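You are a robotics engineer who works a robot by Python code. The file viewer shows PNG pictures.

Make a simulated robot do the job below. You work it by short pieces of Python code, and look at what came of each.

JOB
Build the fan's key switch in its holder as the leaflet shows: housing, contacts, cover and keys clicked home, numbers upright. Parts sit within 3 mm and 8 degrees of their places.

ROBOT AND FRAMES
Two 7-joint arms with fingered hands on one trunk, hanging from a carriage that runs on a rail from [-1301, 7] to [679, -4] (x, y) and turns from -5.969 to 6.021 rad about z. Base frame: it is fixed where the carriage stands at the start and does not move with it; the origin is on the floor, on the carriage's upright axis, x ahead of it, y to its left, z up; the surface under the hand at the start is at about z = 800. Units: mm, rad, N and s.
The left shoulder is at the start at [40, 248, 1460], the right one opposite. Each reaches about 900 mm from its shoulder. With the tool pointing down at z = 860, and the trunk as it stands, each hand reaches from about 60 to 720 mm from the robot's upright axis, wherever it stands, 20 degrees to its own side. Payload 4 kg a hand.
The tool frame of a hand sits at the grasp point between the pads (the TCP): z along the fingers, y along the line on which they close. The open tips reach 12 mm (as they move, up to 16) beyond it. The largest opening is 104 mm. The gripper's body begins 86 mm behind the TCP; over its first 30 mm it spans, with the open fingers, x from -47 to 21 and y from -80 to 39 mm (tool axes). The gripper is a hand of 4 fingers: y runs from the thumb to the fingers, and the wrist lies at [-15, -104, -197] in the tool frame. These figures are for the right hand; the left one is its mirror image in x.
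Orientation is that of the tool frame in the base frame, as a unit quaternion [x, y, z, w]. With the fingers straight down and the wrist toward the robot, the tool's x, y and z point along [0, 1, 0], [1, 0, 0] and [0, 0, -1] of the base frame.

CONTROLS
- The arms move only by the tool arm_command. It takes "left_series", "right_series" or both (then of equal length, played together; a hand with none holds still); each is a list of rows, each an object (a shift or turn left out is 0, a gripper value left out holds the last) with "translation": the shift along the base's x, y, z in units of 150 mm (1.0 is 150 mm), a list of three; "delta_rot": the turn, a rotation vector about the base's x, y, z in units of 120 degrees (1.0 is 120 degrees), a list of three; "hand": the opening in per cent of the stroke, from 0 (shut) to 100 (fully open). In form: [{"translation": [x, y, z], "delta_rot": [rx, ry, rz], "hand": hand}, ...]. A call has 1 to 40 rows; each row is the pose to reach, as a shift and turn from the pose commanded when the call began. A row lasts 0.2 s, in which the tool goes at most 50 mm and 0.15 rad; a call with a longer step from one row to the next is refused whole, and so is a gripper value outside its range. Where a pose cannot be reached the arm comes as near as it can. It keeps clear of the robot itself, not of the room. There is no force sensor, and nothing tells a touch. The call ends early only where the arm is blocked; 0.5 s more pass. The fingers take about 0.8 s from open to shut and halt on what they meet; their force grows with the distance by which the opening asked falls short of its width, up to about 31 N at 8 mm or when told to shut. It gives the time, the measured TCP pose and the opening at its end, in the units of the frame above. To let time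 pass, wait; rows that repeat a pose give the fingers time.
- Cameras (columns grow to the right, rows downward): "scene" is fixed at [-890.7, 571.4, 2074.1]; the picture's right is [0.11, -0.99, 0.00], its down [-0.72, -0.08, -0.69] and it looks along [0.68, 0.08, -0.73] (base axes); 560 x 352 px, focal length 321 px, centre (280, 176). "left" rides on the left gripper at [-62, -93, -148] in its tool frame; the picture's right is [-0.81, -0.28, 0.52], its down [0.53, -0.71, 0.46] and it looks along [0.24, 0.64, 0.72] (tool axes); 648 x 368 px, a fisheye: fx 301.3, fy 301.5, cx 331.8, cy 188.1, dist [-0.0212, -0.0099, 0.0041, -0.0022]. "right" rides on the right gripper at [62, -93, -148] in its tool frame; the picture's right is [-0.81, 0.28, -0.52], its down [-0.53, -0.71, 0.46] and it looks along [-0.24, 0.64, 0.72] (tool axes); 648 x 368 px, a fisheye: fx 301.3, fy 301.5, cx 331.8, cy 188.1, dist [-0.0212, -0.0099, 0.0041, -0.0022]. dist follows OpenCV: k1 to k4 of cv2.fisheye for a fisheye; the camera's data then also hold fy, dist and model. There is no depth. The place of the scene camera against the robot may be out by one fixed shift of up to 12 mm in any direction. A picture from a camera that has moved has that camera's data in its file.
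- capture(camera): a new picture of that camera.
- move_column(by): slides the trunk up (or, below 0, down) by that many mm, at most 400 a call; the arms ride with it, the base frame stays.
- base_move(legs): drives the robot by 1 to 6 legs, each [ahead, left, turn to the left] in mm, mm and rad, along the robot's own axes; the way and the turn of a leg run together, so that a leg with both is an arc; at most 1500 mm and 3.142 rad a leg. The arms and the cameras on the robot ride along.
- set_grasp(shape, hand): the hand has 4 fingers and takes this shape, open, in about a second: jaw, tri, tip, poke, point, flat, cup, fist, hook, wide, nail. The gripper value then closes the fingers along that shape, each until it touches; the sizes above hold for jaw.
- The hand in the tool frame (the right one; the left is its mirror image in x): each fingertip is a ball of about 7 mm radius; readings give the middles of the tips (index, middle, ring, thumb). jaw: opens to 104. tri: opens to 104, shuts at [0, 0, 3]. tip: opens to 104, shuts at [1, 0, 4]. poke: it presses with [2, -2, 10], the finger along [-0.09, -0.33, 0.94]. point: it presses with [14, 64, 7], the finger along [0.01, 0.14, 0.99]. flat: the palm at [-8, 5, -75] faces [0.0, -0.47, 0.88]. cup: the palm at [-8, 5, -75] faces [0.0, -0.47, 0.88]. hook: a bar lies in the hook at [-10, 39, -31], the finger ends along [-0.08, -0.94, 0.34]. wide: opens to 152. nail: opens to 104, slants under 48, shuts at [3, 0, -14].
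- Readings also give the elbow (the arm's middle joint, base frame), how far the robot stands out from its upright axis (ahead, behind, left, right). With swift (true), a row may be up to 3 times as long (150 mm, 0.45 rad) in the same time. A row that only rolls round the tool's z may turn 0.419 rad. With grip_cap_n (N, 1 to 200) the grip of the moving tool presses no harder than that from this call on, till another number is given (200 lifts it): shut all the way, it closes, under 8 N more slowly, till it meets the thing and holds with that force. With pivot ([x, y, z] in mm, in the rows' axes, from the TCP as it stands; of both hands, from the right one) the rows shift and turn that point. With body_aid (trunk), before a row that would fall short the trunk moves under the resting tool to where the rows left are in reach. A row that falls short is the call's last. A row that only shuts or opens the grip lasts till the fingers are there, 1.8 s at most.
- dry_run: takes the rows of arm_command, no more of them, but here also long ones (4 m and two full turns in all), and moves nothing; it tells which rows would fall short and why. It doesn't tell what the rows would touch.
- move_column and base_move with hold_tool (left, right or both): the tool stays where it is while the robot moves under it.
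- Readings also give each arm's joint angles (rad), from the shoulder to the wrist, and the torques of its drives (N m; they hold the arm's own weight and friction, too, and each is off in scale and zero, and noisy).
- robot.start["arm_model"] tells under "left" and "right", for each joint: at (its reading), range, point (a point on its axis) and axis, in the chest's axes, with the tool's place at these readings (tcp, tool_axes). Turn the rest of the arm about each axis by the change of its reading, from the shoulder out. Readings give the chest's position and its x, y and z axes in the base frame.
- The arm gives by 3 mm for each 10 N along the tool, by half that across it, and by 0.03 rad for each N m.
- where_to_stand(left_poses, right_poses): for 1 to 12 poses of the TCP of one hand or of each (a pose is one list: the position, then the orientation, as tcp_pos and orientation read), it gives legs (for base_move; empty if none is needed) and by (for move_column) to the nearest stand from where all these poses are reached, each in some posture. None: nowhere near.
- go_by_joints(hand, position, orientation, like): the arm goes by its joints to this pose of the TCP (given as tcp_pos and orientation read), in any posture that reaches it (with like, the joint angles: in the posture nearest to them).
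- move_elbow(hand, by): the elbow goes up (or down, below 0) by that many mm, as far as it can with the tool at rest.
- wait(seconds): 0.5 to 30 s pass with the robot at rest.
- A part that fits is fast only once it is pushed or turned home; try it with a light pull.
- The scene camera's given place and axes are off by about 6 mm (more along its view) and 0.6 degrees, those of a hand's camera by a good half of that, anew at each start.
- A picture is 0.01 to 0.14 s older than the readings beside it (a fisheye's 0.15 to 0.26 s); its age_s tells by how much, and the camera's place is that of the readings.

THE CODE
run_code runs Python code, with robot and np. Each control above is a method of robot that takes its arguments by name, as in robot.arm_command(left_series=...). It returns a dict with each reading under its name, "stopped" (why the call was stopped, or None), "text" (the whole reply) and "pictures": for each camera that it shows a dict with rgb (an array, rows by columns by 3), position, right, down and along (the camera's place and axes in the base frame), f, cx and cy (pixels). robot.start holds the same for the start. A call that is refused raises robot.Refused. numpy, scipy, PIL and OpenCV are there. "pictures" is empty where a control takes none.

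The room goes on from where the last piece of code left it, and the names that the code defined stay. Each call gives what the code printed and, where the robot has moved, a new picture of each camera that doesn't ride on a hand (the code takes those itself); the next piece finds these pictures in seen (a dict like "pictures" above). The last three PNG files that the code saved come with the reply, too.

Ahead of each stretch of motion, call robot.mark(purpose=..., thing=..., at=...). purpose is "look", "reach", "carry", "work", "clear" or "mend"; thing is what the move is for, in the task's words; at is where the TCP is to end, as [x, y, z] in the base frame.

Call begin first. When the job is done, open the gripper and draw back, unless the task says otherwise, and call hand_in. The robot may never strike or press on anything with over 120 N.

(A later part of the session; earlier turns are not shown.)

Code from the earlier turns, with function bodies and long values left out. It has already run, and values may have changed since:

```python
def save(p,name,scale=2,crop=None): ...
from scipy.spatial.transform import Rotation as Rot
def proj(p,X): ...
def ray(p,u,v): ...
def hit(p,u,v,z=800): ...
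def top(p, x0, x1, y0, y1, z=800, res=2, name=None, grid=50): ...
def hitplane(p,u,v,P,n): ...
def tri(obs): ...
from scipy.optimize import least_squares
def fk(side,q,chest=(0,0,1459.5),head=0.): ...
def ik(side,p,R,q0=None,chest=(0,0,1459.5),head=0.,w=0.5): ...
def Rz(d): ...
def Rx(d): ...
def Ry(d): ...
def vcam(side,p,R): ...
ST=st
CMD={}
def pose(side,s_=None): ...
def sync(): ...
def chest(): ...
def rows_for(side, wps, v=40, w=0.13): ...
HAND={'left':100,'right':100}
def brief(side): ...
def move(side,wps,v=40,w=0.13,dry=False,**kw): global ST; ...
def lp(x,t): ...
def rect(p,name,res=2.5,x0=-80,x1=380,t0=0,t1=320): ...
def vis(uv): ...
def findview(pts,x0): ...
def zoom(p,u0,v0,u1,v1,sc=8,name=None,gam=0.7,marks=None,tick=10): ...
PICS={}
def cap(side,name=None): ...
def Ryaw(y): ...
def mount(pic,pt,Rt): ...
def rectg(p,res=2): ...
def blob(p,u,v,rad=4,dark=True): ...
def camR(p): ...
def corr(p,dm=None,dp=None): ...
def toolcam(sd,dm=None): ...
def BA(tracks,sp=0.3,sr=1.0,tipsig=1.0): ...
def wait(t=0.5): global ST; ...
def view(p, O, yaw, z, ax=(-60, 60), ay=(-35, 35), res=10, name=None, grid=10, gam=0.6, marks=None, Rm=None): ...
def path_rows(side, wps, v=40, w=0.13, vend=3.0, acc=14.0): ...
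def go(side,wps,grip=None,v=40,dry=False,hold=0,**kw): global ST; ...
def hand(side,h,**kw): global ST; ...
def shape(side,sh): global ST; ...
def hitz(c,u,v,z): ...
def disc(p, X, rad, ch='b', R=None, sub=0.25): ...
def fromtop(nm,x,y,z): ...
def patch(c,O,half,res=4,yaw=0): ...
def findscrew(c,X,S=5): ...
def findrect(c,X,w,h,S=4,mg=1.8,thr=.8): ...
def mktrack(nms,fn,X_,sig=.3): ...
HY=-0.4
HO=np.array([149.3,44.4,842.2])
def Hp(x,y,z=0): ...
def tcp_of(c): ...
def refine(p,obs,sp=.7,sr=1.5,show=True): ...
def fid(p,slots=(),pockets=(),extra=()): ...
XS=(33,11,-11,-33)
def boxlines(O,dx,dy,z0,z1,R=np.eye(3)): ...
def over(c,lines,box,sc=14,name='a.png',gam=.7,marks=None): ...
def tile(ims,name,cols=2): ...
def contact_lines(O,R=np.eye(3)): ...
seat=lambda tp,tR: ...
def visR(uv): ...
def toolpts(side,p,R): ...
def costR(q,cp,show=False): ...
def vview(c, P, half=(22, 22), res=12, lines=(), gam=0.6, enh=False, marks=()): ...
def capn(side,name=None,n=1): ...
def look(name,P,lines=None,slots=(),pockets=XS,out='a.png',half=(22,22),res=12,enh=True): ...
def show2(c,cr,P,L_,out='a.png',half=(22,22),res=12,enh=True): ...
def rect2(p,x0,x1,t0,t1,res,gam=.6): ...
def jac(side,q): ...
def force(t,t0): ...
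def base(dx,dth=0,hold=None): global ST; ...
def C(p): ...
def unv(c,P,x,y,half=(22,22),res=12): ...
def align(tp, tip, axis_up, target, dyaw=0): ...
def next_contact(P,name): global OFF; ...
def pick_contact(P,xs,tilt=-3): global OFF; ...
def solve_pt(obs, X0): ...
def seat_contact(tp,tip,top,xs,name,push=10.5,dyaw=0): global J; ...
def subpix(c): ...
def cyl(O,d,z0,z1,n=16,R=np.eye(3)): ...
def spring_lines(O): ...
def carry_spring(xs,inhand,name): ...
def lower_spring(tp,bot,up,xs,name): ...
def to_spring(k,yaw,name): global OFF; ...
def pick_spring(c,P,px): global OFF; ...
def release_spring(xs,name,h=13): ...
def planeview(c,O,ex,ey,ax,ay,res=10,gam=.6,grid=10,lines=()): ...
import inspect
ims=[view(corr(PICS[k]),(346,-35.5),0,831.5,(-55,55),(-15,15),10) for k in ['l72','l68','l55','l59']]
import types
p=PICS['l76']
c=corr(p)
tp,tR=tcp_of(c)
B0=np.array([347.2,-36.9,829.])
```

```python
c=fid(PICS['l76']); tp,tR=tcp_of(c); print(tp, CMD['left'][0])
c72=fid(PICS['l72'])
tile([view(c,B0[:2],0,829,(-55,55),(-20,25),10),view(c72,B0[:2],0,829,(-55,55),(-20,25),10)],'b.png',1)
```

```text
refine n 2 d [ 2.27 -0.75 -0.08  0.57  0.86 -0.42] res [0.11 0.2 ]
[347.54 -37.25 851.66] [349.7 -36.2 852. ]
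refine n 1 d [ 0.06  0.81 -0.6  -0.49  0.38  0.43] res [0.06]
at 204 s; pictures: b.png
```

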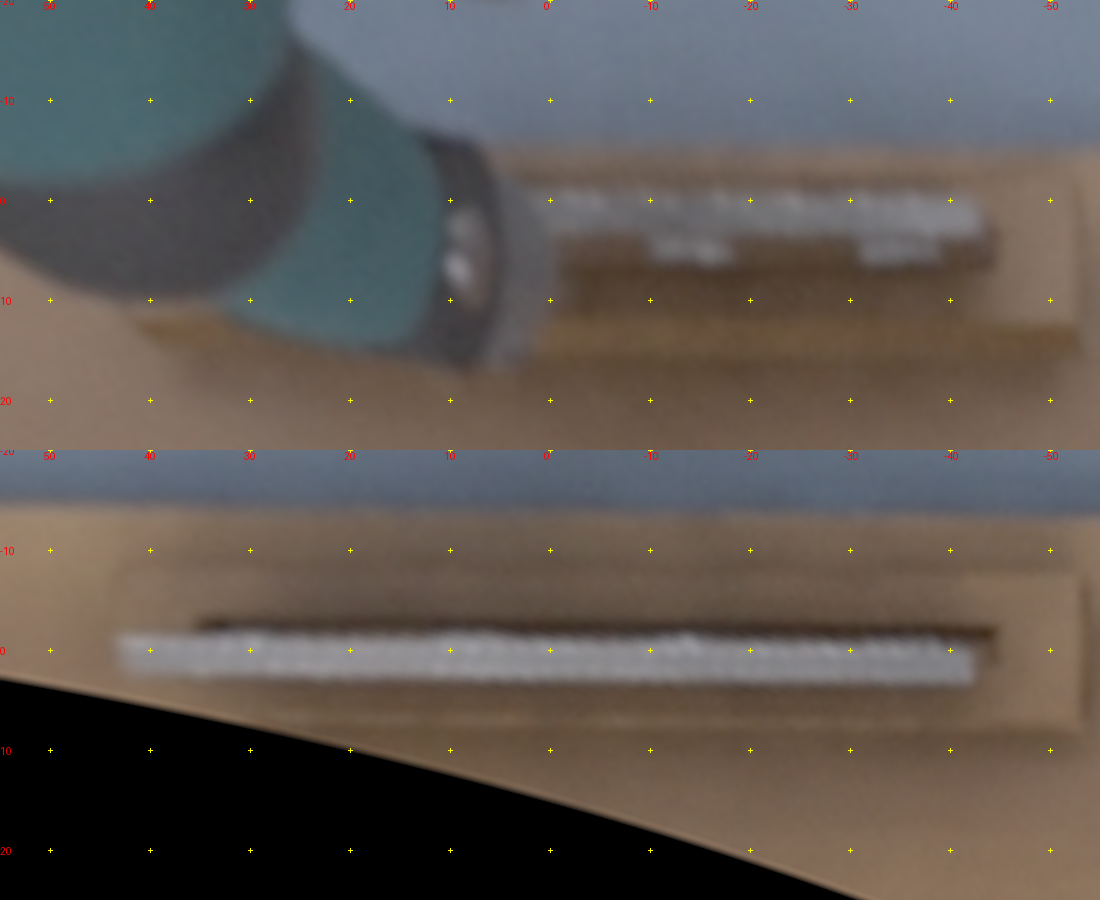

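```python
go('left',[((350,-37.6,842),None,14,6),((350,-37.6,829.8),None,14,6)],hold=1,grip=0,grip_cap_n=5); print(ST['left_fingertips'])
T_=Hp(0,16.3)
robot.mark(purpose='carry',thing='latch bar',at=[T_[0],T_[1],853])
pp=CMD['left'][0]; OFF=np.array([-1.3,-.5,.2])
go('left',[(pp+[0,0,16],None,0,6),(pp+[-8,4,55],None),(C([T_[0]+25,T_[1]+2,893]),Ryaw(-90.4)),(C([T_[0],T_[1]-1,873]),None,0,10)],hold=3,grip_cap_n=8); print(ST['left_fingertips'])
def bar_lines(O,R=None,h=20): return boxlines(O,84,3,-h,0,Rz(HY) if R is None else R)
c,tp,tR,cr=look('l77',Hp(0,16.3,15),lambda tp,tR:boxlines(Hp(0,16.3),84,3.6,0,0,Rz(HY)),pockets=(),half=(55,30),res=7)
save(PICS['l77'],'b.png',2);save(PICS['l77r'],'c.png',2)
```

```text
left t 205.9 pos [346.9 -39.1 831. ] err [-3.1 -1.5  1.2] roterr [ 0.23  0.23 -0.1 ] open 0.0 stopped None q [0.464, 0.497, -0.737, 0.908, 1.468, -0.801, -1.309] chestz 1458.4
[[-0.5, 6.7, 5.3], [9.0, -2.6, -49.2], [24.5, -6.8, -57.9], [0.2, -6.6, 3.0]]
left t 209.5 pos [151.3  60.5 874.3] err [0.59 0.3  1.5 ] roterr [ 0.23  0.34 -0.4 ] open 0.0 stopped None q [-0.093, 1.03, -0.778, 1.826, 1.176, -0.469, -0.733] chestz 1458.8
[[-1.8, 5.7, 4.9], [8.7, -1.8, -60.0], [25.4, -4.4, -65.6], [-1.5, -6.3, 2.6]]
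refine n 3 d [ 0.02 -0.42 -1.    0.33  0.1   0.49] res [0.15 0.14 0.04]
tcp [150.52  61.2  873.54] [ 0.13  0.24 -0.31] cmd [150.71  60.2  872.8 ]
refine n 3 d [ 0.29 -1.27 -0.09  0.46  0.43  1.25] res [0.09 0.09 0.12]
at 210 s; pictures: scene, a.png, b.png, c.png
```

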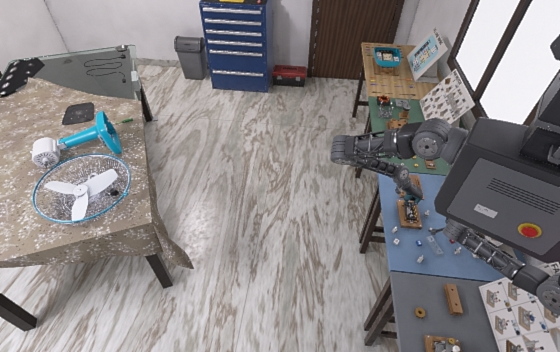

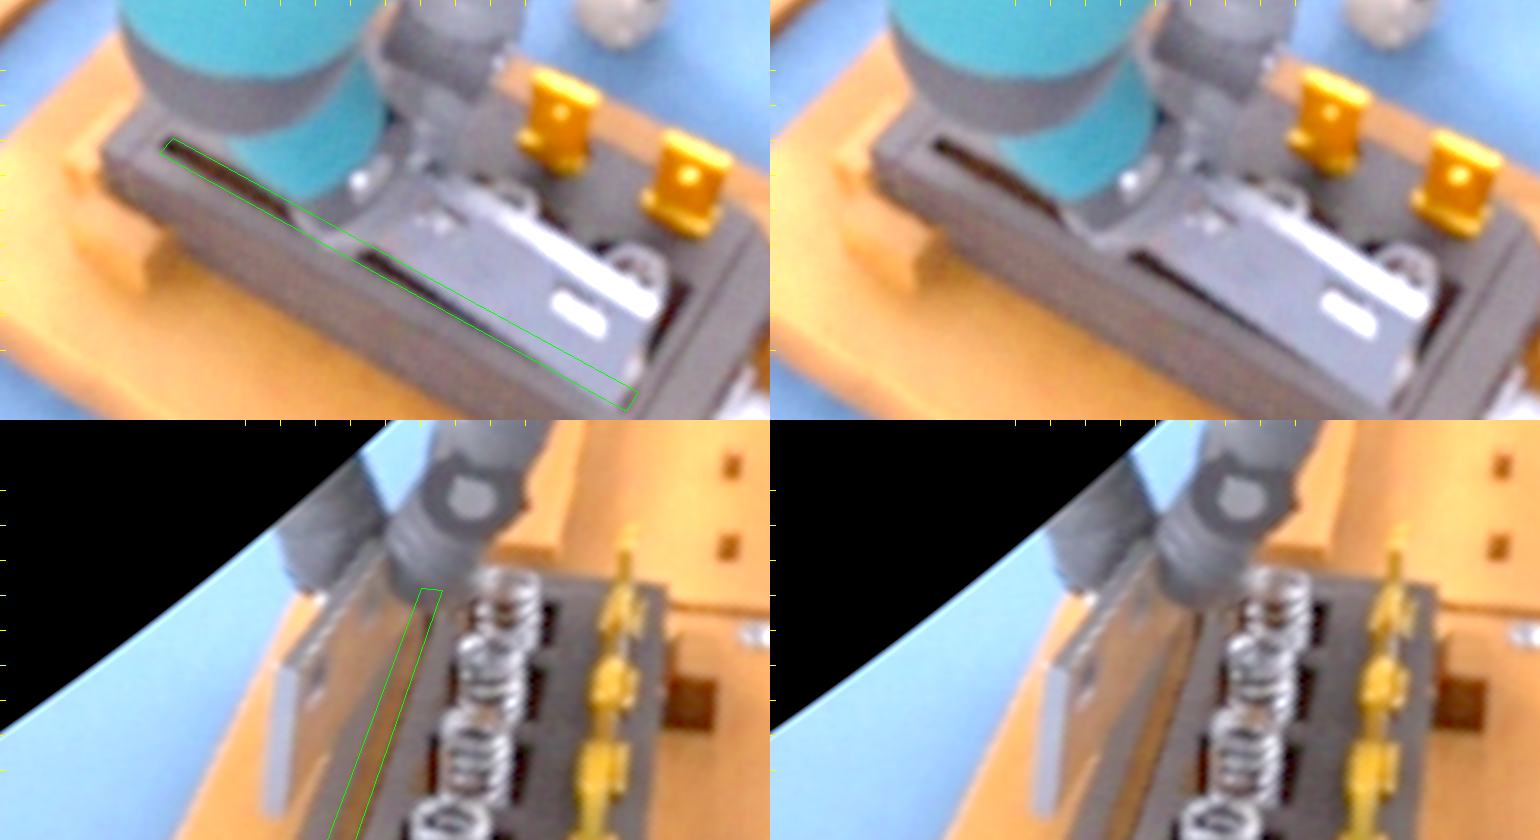

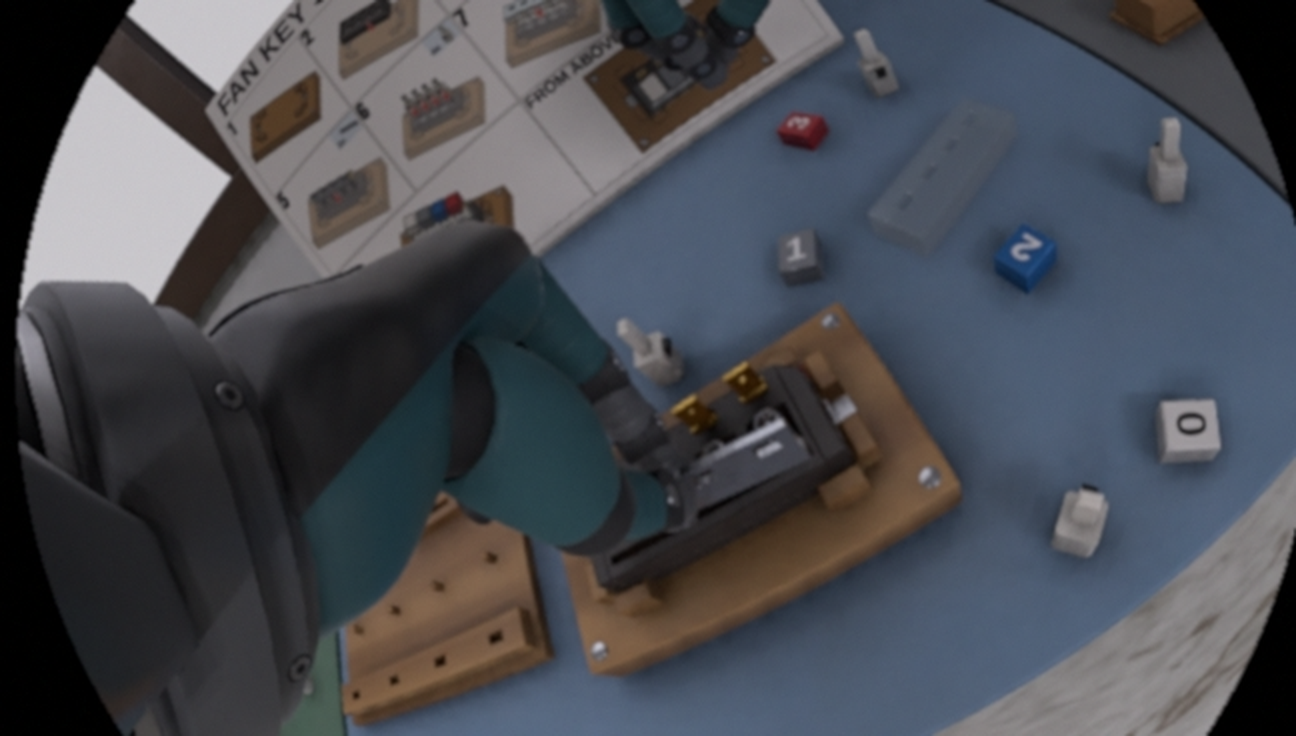

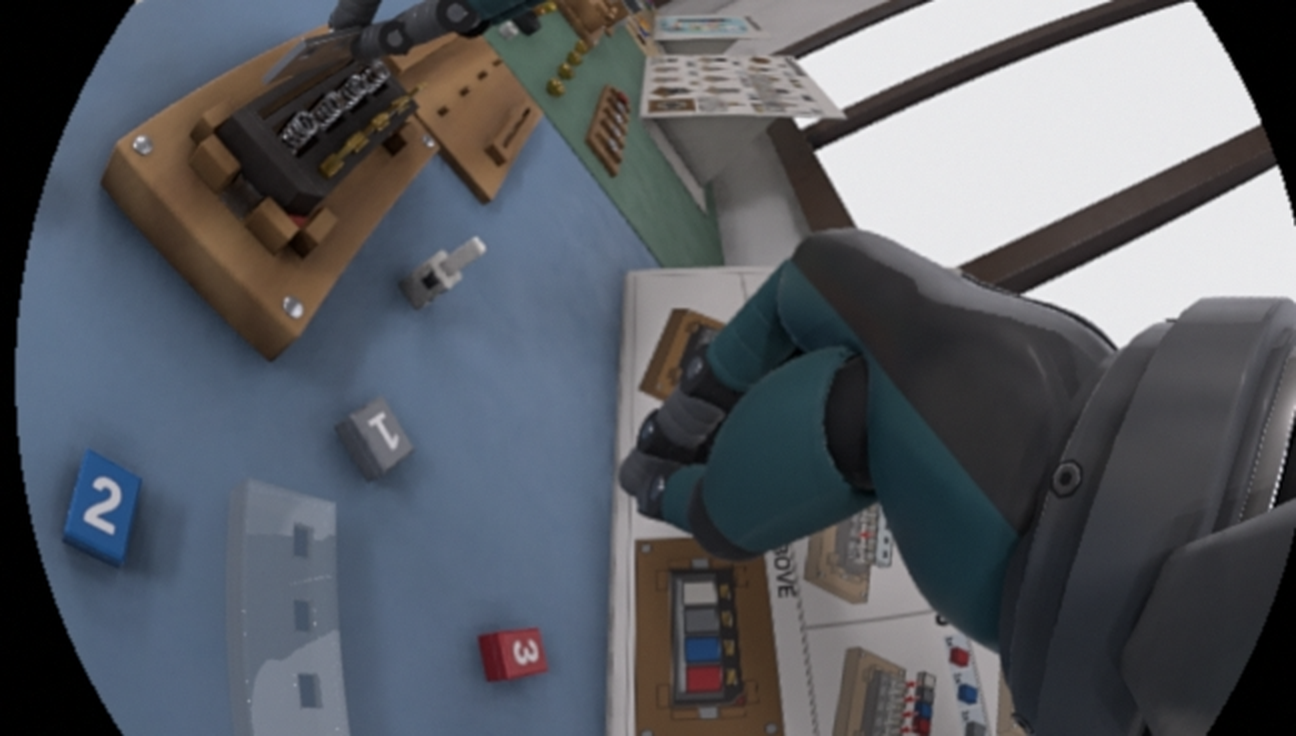

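```python
P=Hp(-20,18,20)
show2(c,cr,P,[],'a.png',(32,26),12)
```

```text
at 210 s; pictures: a.png
```

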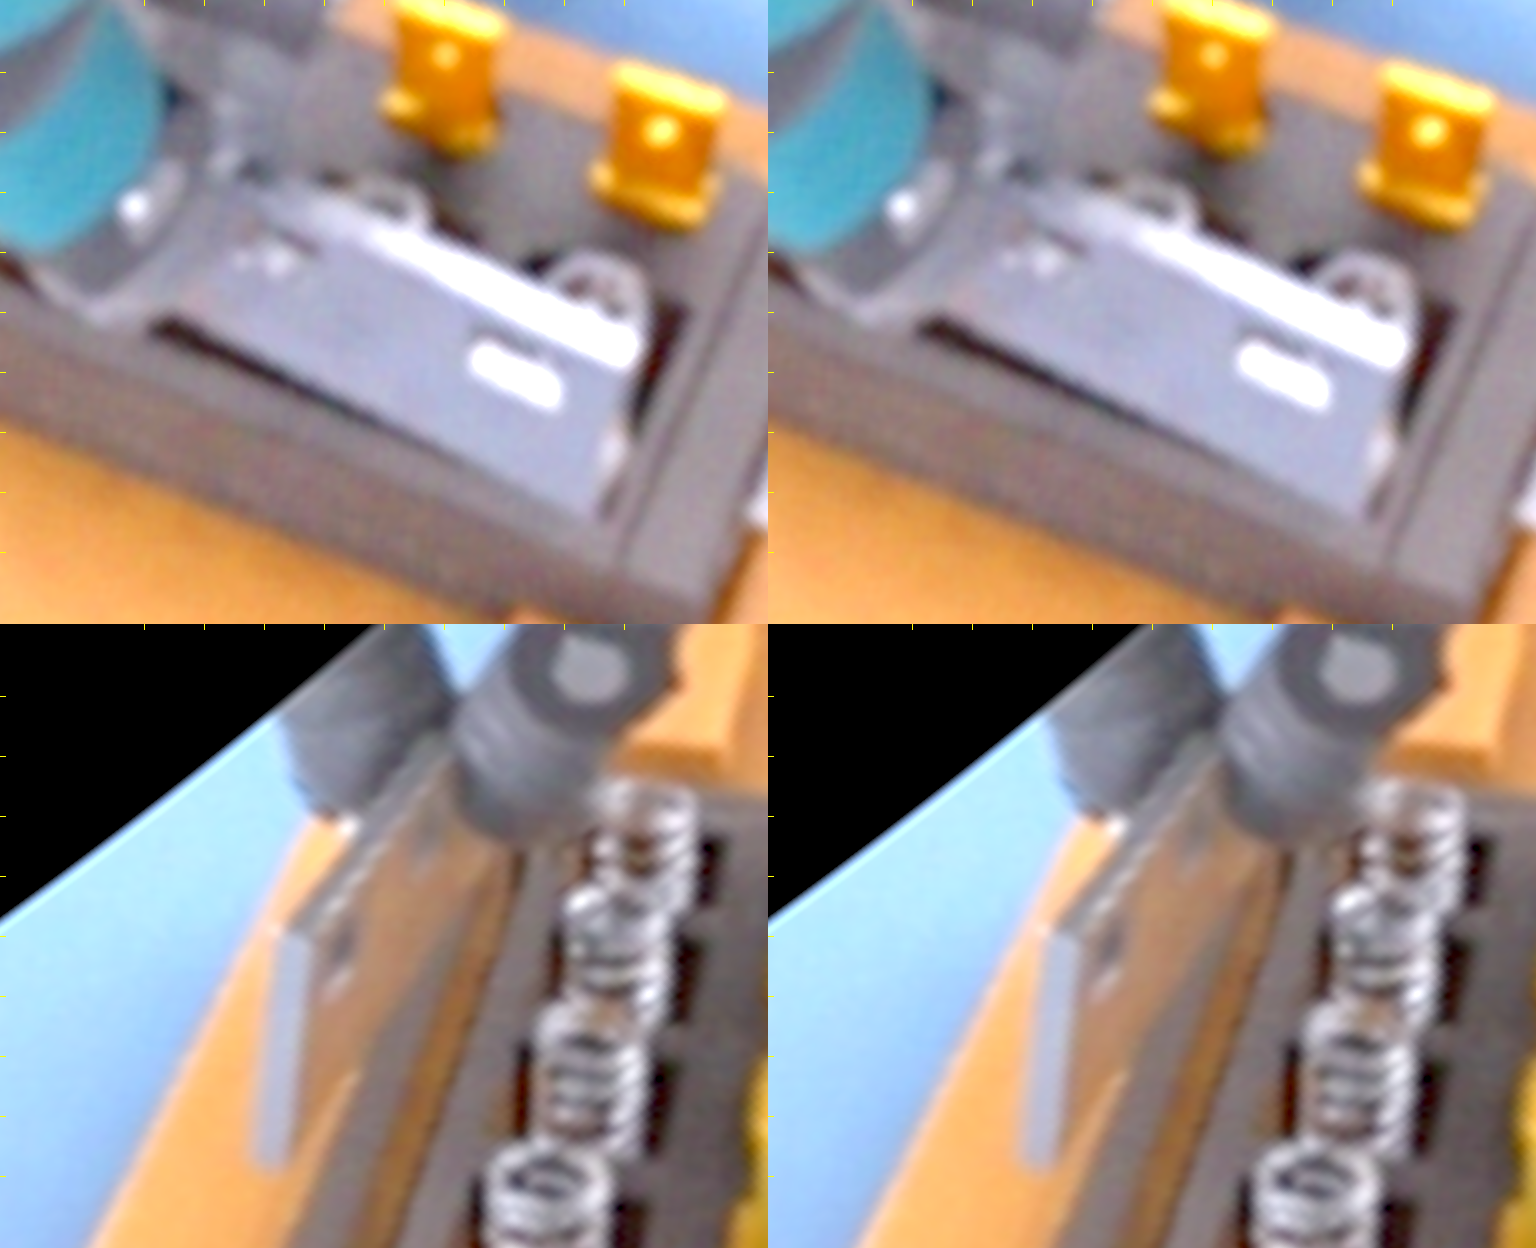

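```python
def vray(c_,P_,x_,y_,half=(22,22),res=12):
    uv_=unv(c_,P_,x_,y_,half,res); d_=np.array(ray(c_,*uv_)); return d_/np.linalg.norm(d_)
def fitpose(pts,lns,O0,R0_,P_,half,res,extra=None,npar=0,par0=(),wrot=0.002):
    # pts: (cam,x,y,local(par)); lns: (cam,x,y,localA(par),localB(par)); residuals in mm
    def f_(z):
        O=z[:3]; R=Rot.from_rotvec(z[3:6]).as_matrix()@R0_; par=z[6:]; out=[]
        ev=lambda a:O+R@np.array(a(par) if callable(a) else a,float)
        for c_,x_,y_,a in pts:
            d_=vray(c_,P_,x_,y_,half,res); w_=ev(a)-c_['position']; e_=w_-d_*(w_@d_); out+=list(e_)
        for c_,x_,y_,a,b in lns:
            d_=vray(c_,P_,x_,y_,half,res); A_,B_=ev(a),ev(b); n_=np.cross(d_,B_-A_); n_/=np.linalg.norm(n_); out.append((A_-c_['position'])@n_)
        if extra: out+=list(extra(O,R,par))
        return np.r_[out,z[3:6]*wrot]
    o_=least_squares(f_,np.r_[O0,0,0,0,par0]); z=o_.x; R=Rot.from_rotvec(z[3:6]).as_matrix()@R0_
    print('O',z[:3],'rot',np.degrees(Rot.from_matrix(R).as_rotvec()),'par',z[6:],'res',o_.fun[:-3].round(1)); return z[:3],R,z[6:]
print(ray(c,300,200))
pin=tp+tR@np.array([-1.6,-.3,3.7])
O_b,R_b,par=fitpose([(c,632,352,(-42,0,0)),(c,590,520,lambda q:(-42,1.5,-q[0])),(cr,296,309,(-42,0,0)),(cr,270,548,lambda q:(-42,0,-q[0])),(c,516,375,lambda q:(-33,0,-q[1]))],
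 [(c,400,243,(-42,0,0),(42,0,0)),(c,520,300,(-42,0,0),(42,0,0))]+[(c,x_,y_,lambda q:(-42,1.5,-q[0]),lambda q:(42,1.5,-q[0])) for x_,y_ in [(160,315),(320,388),(460,455)]]+
 [(cr,430,136,(-42,0,0),(42,0,0)),(cr,360,224,(-42,0,0),(42,0,0))]+[(cr,x_,y_,lambda q:(-42,-1.5,-q[0]),lambda q:(42,-1.5,-q[0])) for x_,y_ in [(360,444),(440,301)]],
 Hp(0,16.3,30),np.eye(3),P,(32,26),12,par0=(20,8))
print('pinch in bar frame',R_b.T@(pin-O_b))
show2(c,cr,P,boxlines(O_b,84,3,-par[0],0,R_b),'a.png',(32,26),12)
```

```text
[ 0.34 -0.64 -0.69]
O [149.68  60.57 872.87] rot [ 6.54  1.15 -5.8 ] par [21.54  9.55] res [ 0.3 -0.2  0.2 -0.1 -0.1  0.1 -0.2  0.  -0.4 -0.1  0.1 -0.   0.   0.   0.  -0.1  0.1  0.1 -0.1 -0.1 -0.4  0.1 -0.4  0.4]
pinch in bar frame [-0.78  0.52 -3.12]
at 210 s; pictures: a.png
```

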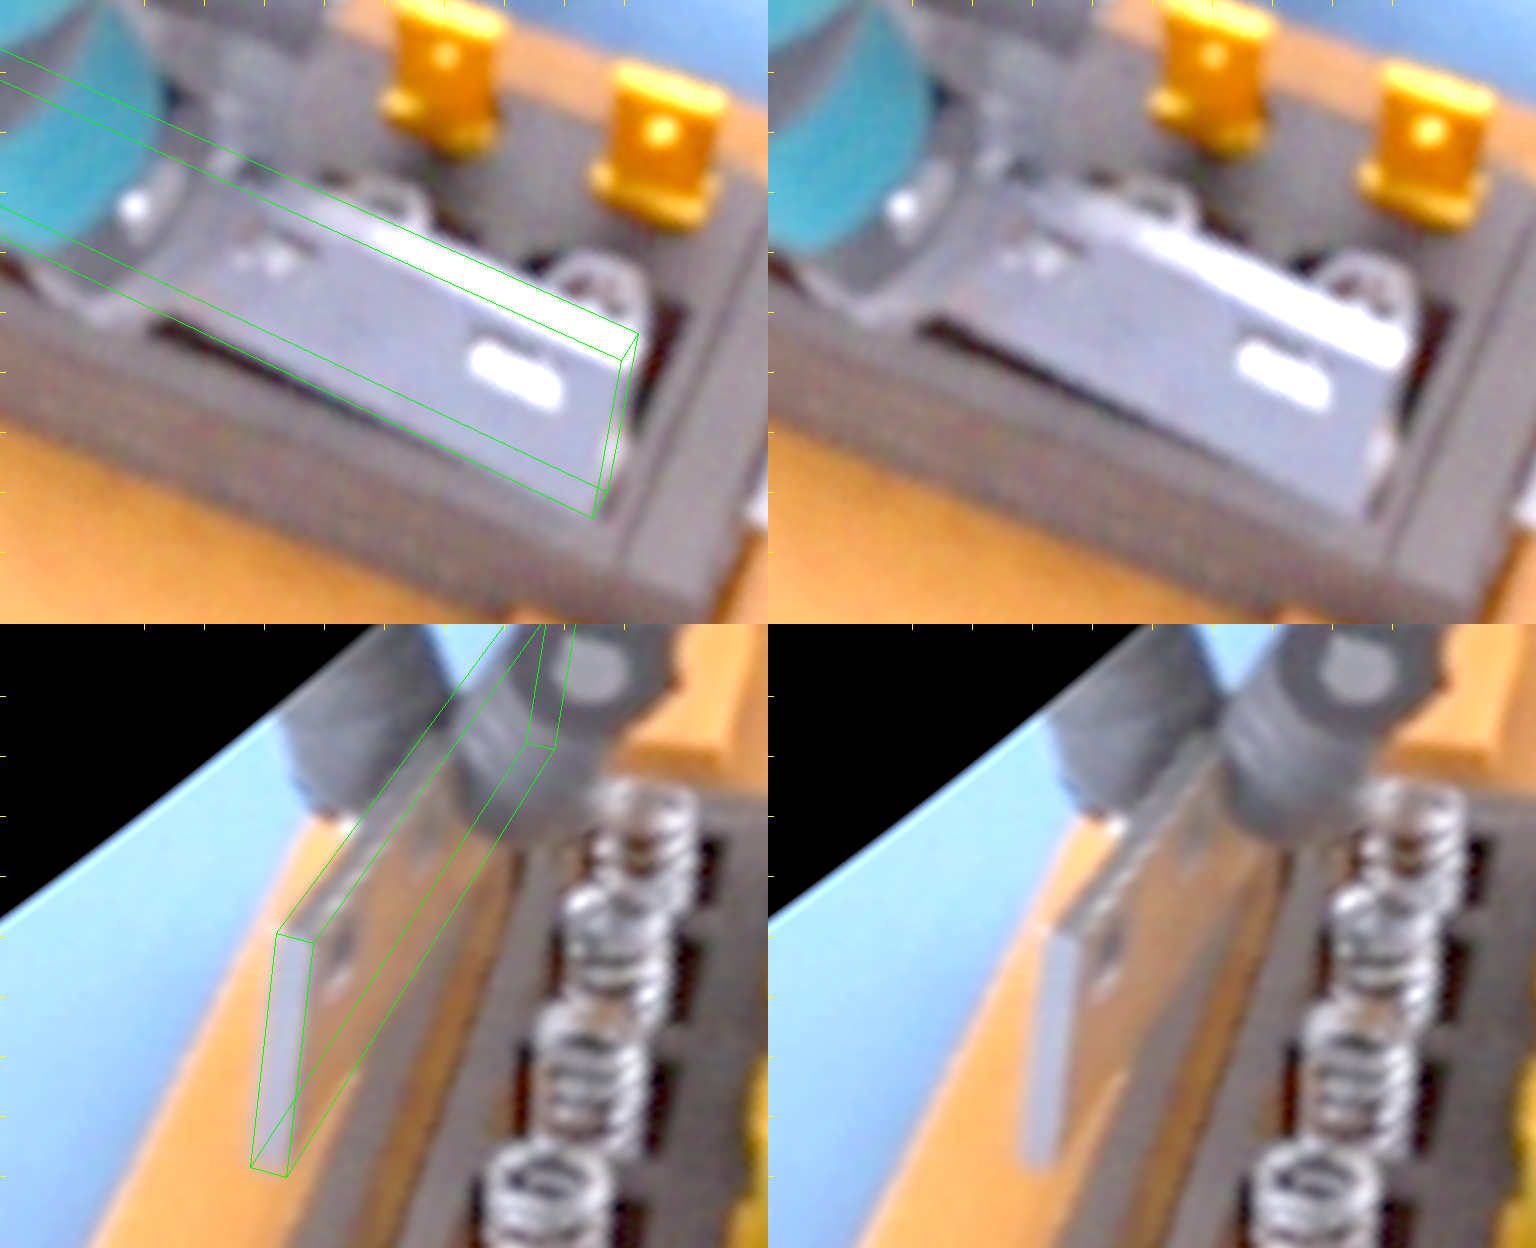

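```python
ims=[]
for k_ in ['l49','l59','l17','l77']:
    cc=fid(PICS[k_],pockets=XS if k_ in('l49','l59') else ())
    ims.append(view(cc,HO[:2],HY,HO[2],(-55,55),(5,27),13,grid=5))
tile(ims,'a.png',1)
```

```text
refine n 8 d [ 0.83  0.68  0.05 -0.25  0.22 -0.36] res [0.2  0.14 0.13 0.27 0.42 0.16 0.09 0.14]
refine n 8 d [ 1.92 -1.34 -0.03  0.87  0.64 -0.93] res [0.6  0.13 0.23 0.11 0.35 0.23 0.2  0.34]
refine n 4 d [-0.37 -0.19  0.58  0.2  -0.55  0.13] res [0.13 0.07 0.09 0.07]
refine n 3 d [ 0.02 -0.42 -1.    0.33  0.1   0.49] res [0.15 0.14 0.04]
at 210 s; pictures: a.png
```

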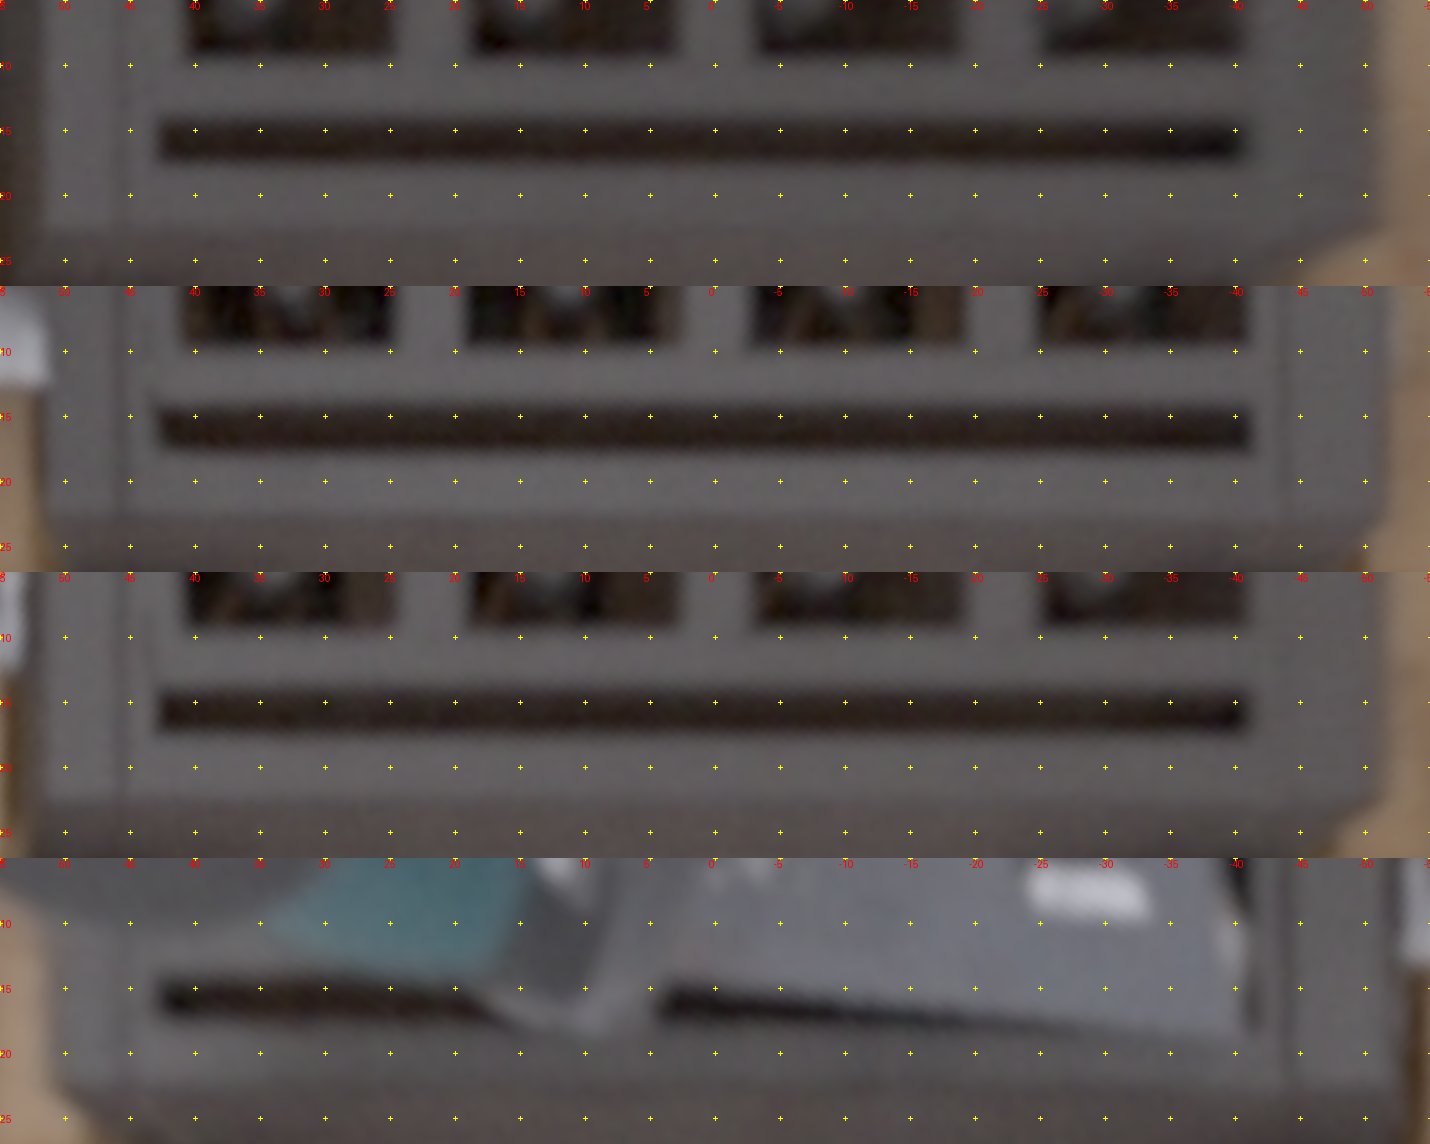

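```python
def place(tp,O,R,Ot,Rt):
    dR=Rt@R.T; return np.array(Ot)+dR@(tp-O)+(CMD['left'][0]-tp), dR@CMD['left'][1]
BH=21.7
pp,RR=place(tp,O_b,R_b,Hp(.9,15.9,BH+2.5),Rz(HY)); print(pp)
go('left',[(pp,RR,0,5)],hold=3); print(ST['left_fingertips'])
P=Hp(-20,16,12)
c,tp,tR,cr=look('l78',P,lambda tp,tR:boxlines(Hp(.9,15.9,BH+2.5),84,3,-BH,0,Rz(HY)),pockets=(),half=(32,26))
```

```text
[151.27  60.07 866.27]
left t 212.2 pos [149.9  59.6 868.1] err [-1.37 -0.47  1.83] roterr [0.11 0.01 0.04] open 0.0 stopped None q [-0.15, 1.04, -0.787, 1.796, 1.333, -0.262, -0.853] chestz 1458.8
[[-0.8, 6.3, 5.1], [8.7, -1.8, -60.0], [25.4, -4.4, -65.6], [-0.9, -6.2, 3.0]]
refine n 3 d [-0.56 -0.09 -0.24  0.29 -0.37  0.46] res [0.06 0.06 0.08]
tcp [150.03  60.36 867.24] [-0.07  0.04 -0.01] cmd [151.27  60.07 866.27]
refine n 3 d [ 0.21 -1.31 -0.01  0.6   0.45  1.23] res [0.09 0.12 0.15]
at 212 s; pictures: scene, a.png
```

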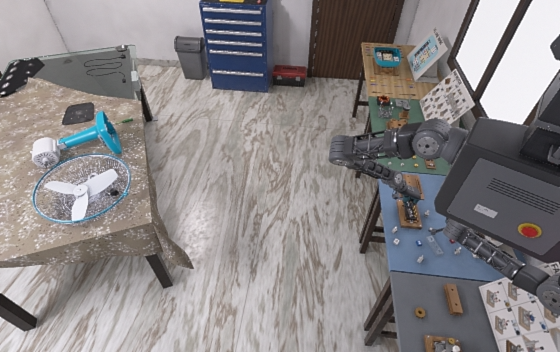

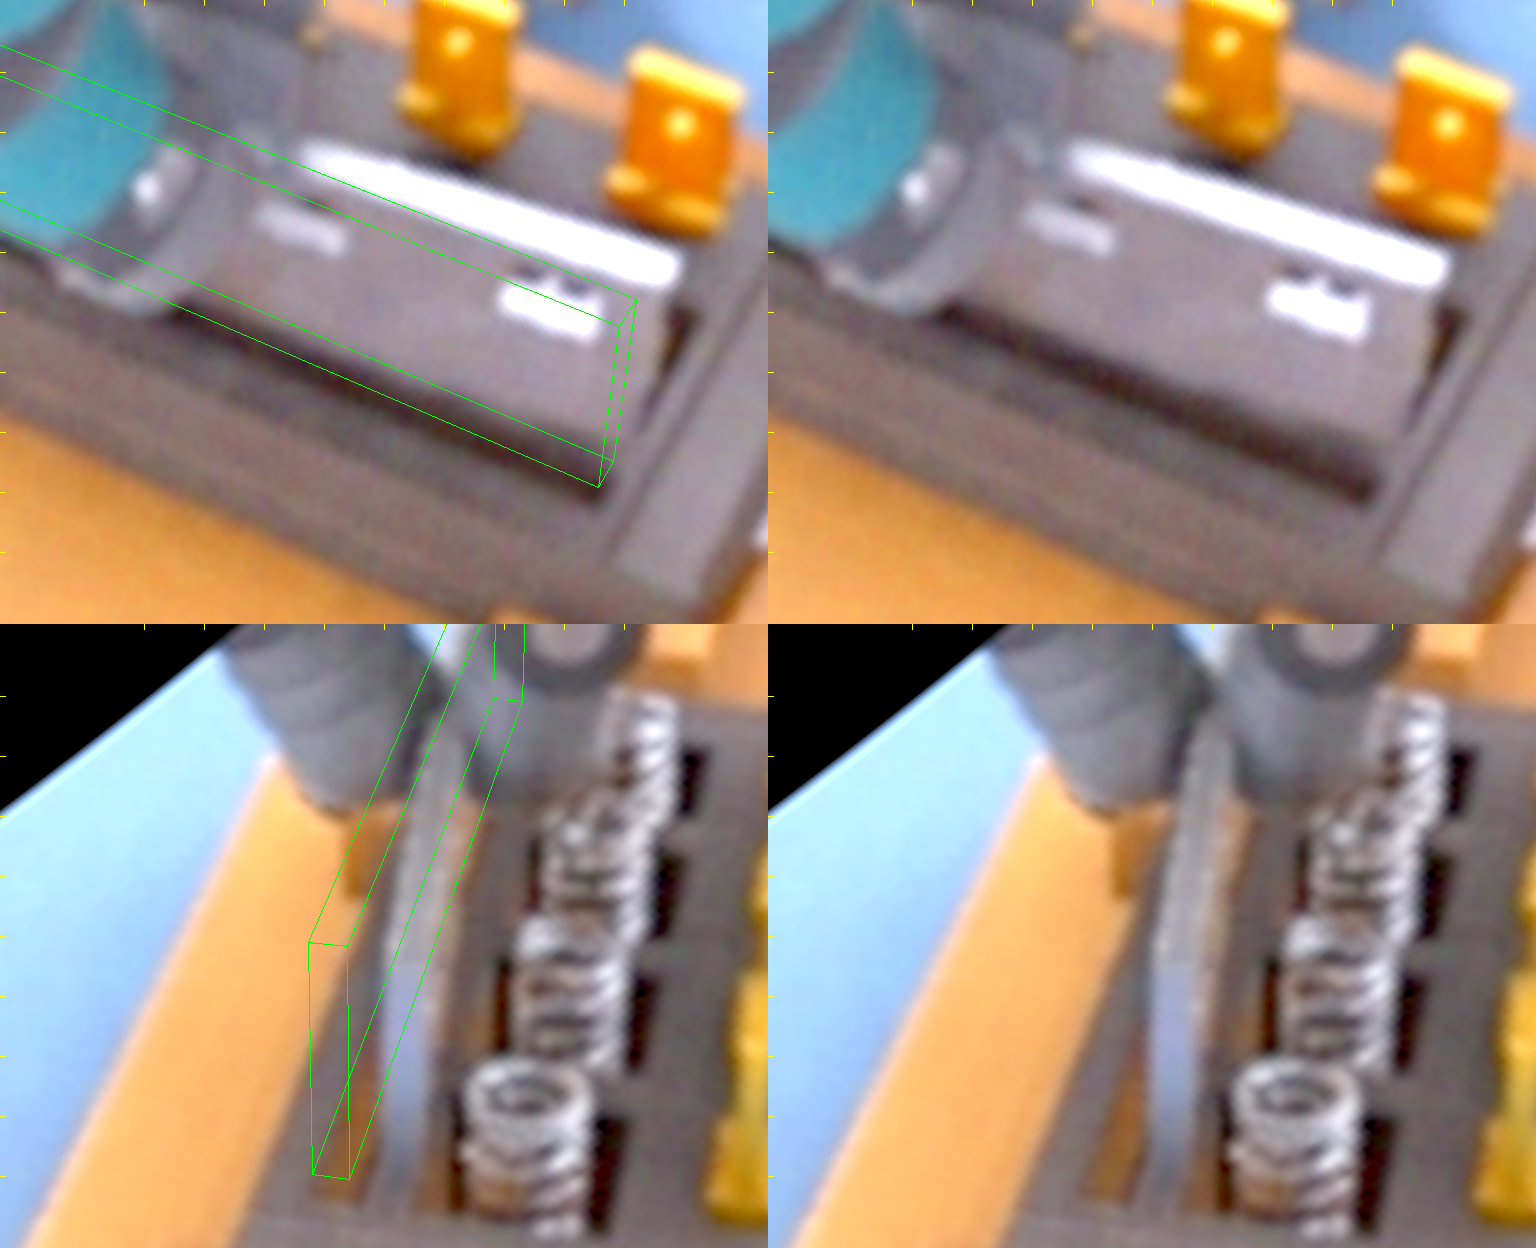

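```python
c,tp,tR,cr=look('l79',P,lambda tp,tR:boxlines(Hp(.9,15.9,BH+2.5),84,3,-BH,0,Rz(HY)),pockets=(),half=(32,26))
print(PICS['l77']['age_s'] if 'age_s' in PICS['l77'] else PICS['l77'].keys())
```

```text
refine n 3 d [-0.55 -0.09 -0.2   0.27 -0.32  0.42] res [0.05 0.07 0.09]
tcp [150.03  60.34 867.19] [-0.07  0.04 -0.01] cmd [151.27  60.07 866.27]
refine n 3 d [ 0.22 -1.31 -0.01  0.54  0.45  1.3 ] res [0.09 0.13 0.16]
0.215
at 212 s; pictures: a.png
```

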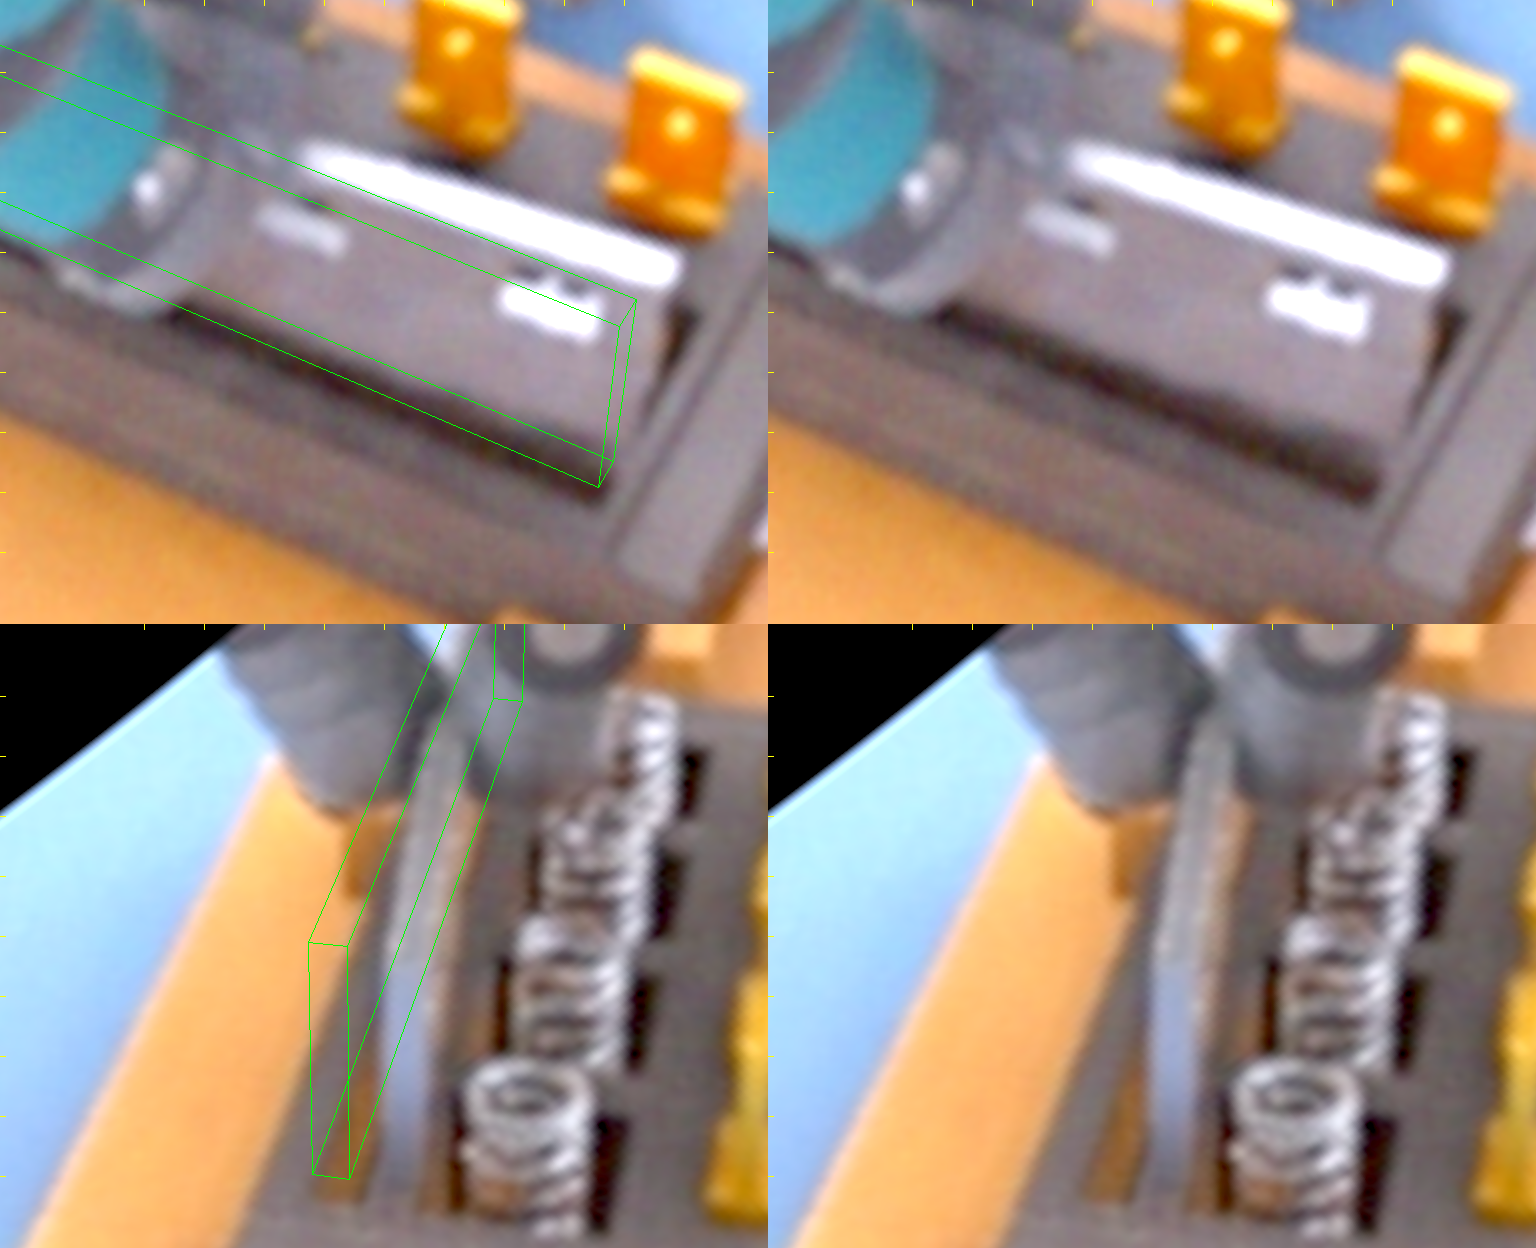

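```python
pin=tp+tR@np.array([-.85,0,4.])
TL=((-42,0,0),(42,0,0)); BF=((-42,1.5,-BH),(42,1.5,-BH))
O_b,R_b,par=fitpose([(c,676,270,(-42,0,0)),(c,628,447,(-42,1.5,-BH)),(cr,406,338,(-42,0,0)),(c,552,310,(-33,0,-9.5))],
 [(c,330,160,*TL),(c,500,212,*TL),(c,300,335,*BF),(c,480,395,*BF),(cr,440,136,*TL),(cr,420,246,*TL),(cr,400,540,(-42,0,0),(-42,0,-BH))],
 Hp(0,16.3,24),np.eye(3),P,(32,26),12)
print('pinch in bar frame',R_b.T@(pin-O_b)); print('rel hand',np.degrees(Rot.from_matrix(Ryaw(-90)@tR.T@R_b).as_rotvec()))
show2(c,cr,P,boxlines(O_b,84,3,-BH,0,R_b),'a.png',(32,26),12)
```

```text
O [148.99  58.79 867.27] rot [ 1.92 -1.8   5.97] par [] res [ 0.3  0.   0.1 -0.2 -0.1  0.  -0.2 -0.  -0.3  0.1  0.   0.   0.2 -0.   0.1 -0.  -0.2  0.1  0.2]
pinch in bar frame [ 0.26  0.85 -4.1 ]
rel hand [ 8.49 -1.11  0.84]
at 212 s; pictures: a.png
```

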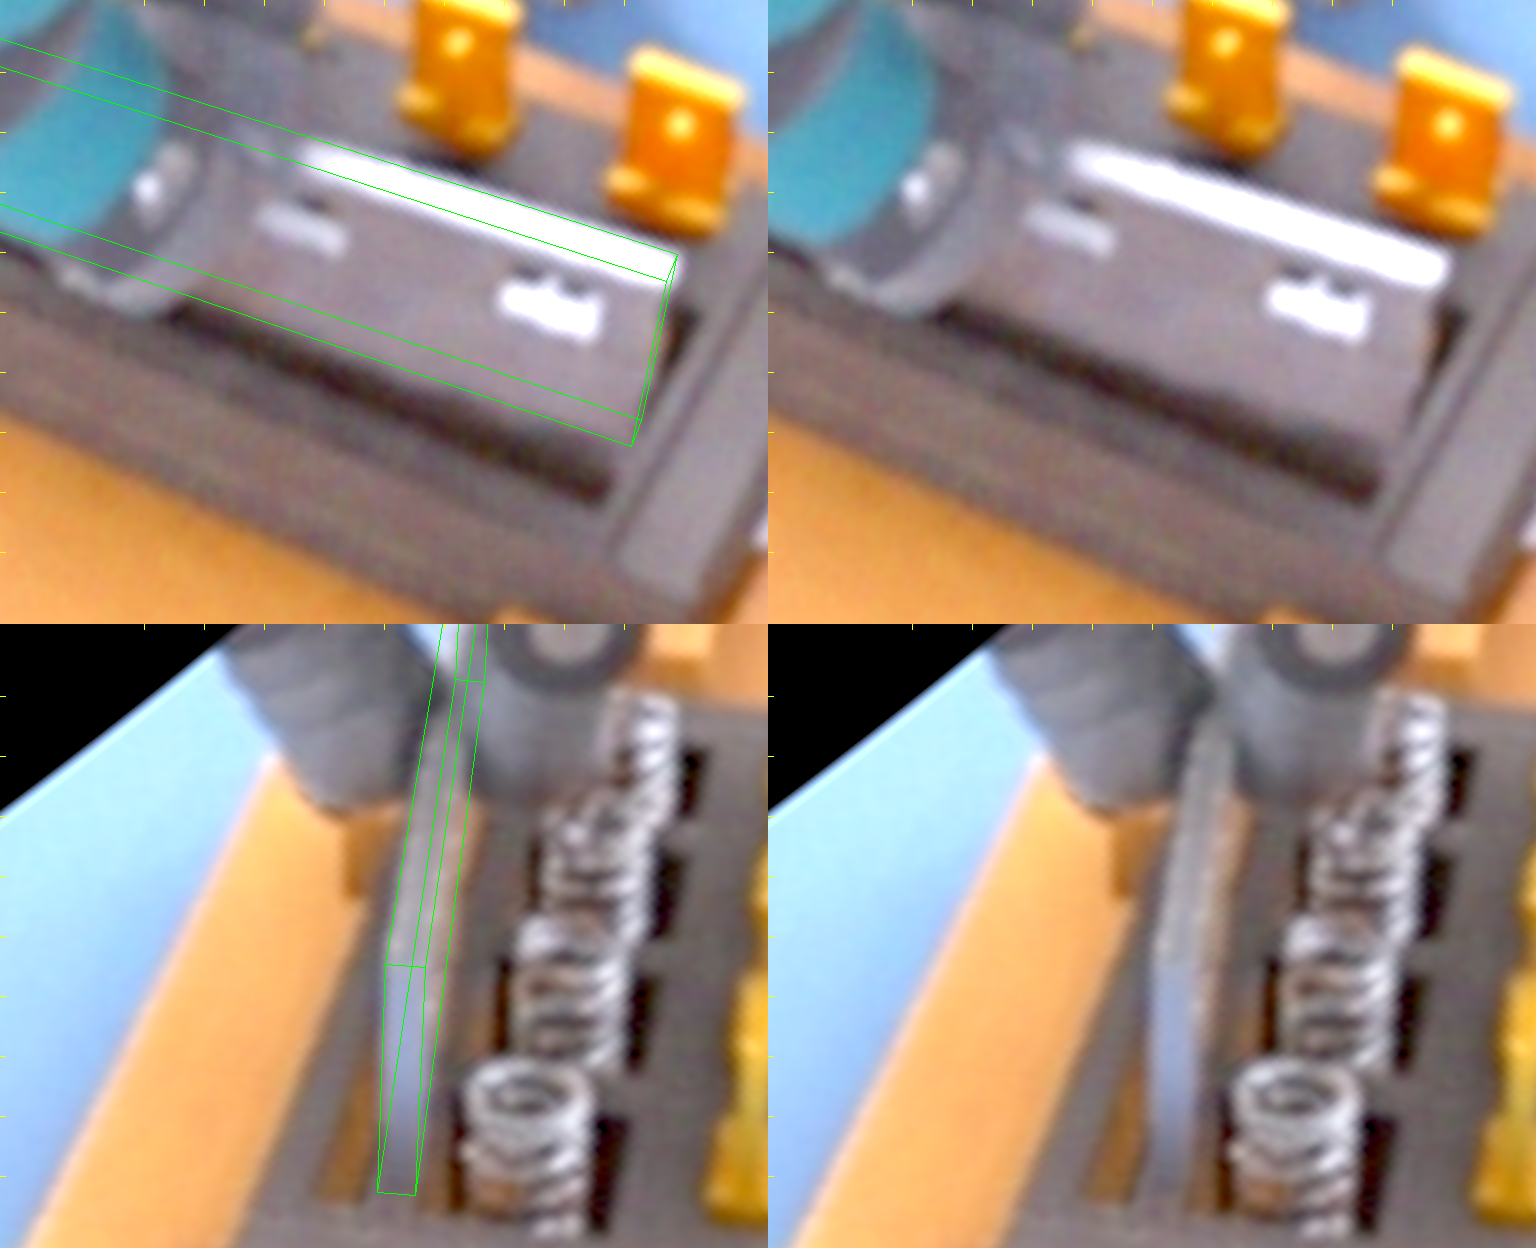

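```python
pp,RR=place(tp,O_b,R_b,Hp(.9,15.9,BH+2),Rz(HY)); print(pp)
go('left',[(pp,RR,0,4)],hold=3); print(ST['left_fingertips'])
c,tp,tR,cr=look('l80',P,lambda tp,tR:boxlines(Hp(.9,15.9,BH+2),84,3,-BH,0,Rz(HY)),pockets=(),half=(32,26))
```

```text
[152.75  61.45 864.82]
left t 214.9 pos [150.7  61.  864.7] err [-2.05 -0.45 -0.12] roterr [0.16 0.29 0.07] open 0.0 stopped None q [-0.124, 1.023, -0.766, 1.728, 1.723, -0.38, -1.29] chestz 1458.8
[[-0.8, 6.3, 5.1], [8.7, -1.8, -60.0], [25.4, -4.4, -65.6], [-0.5, -6.8, 2.9]]
refine n 3 d [-0.94 -0.47 -0.38  0.32 -0.74  0.67] res [0.16 0.06 0.02]
tcp [151.46  61.15 865.69] [ 0.05  0.18 -0.05] cmd [152.75  61.45 864.82]
refine n 3 d [ 0.27 -1.31  0.08  0.57  0.46  1.21] res [0.06 0.14 0.13]
at 215 s; pictures: scene, a.png
```

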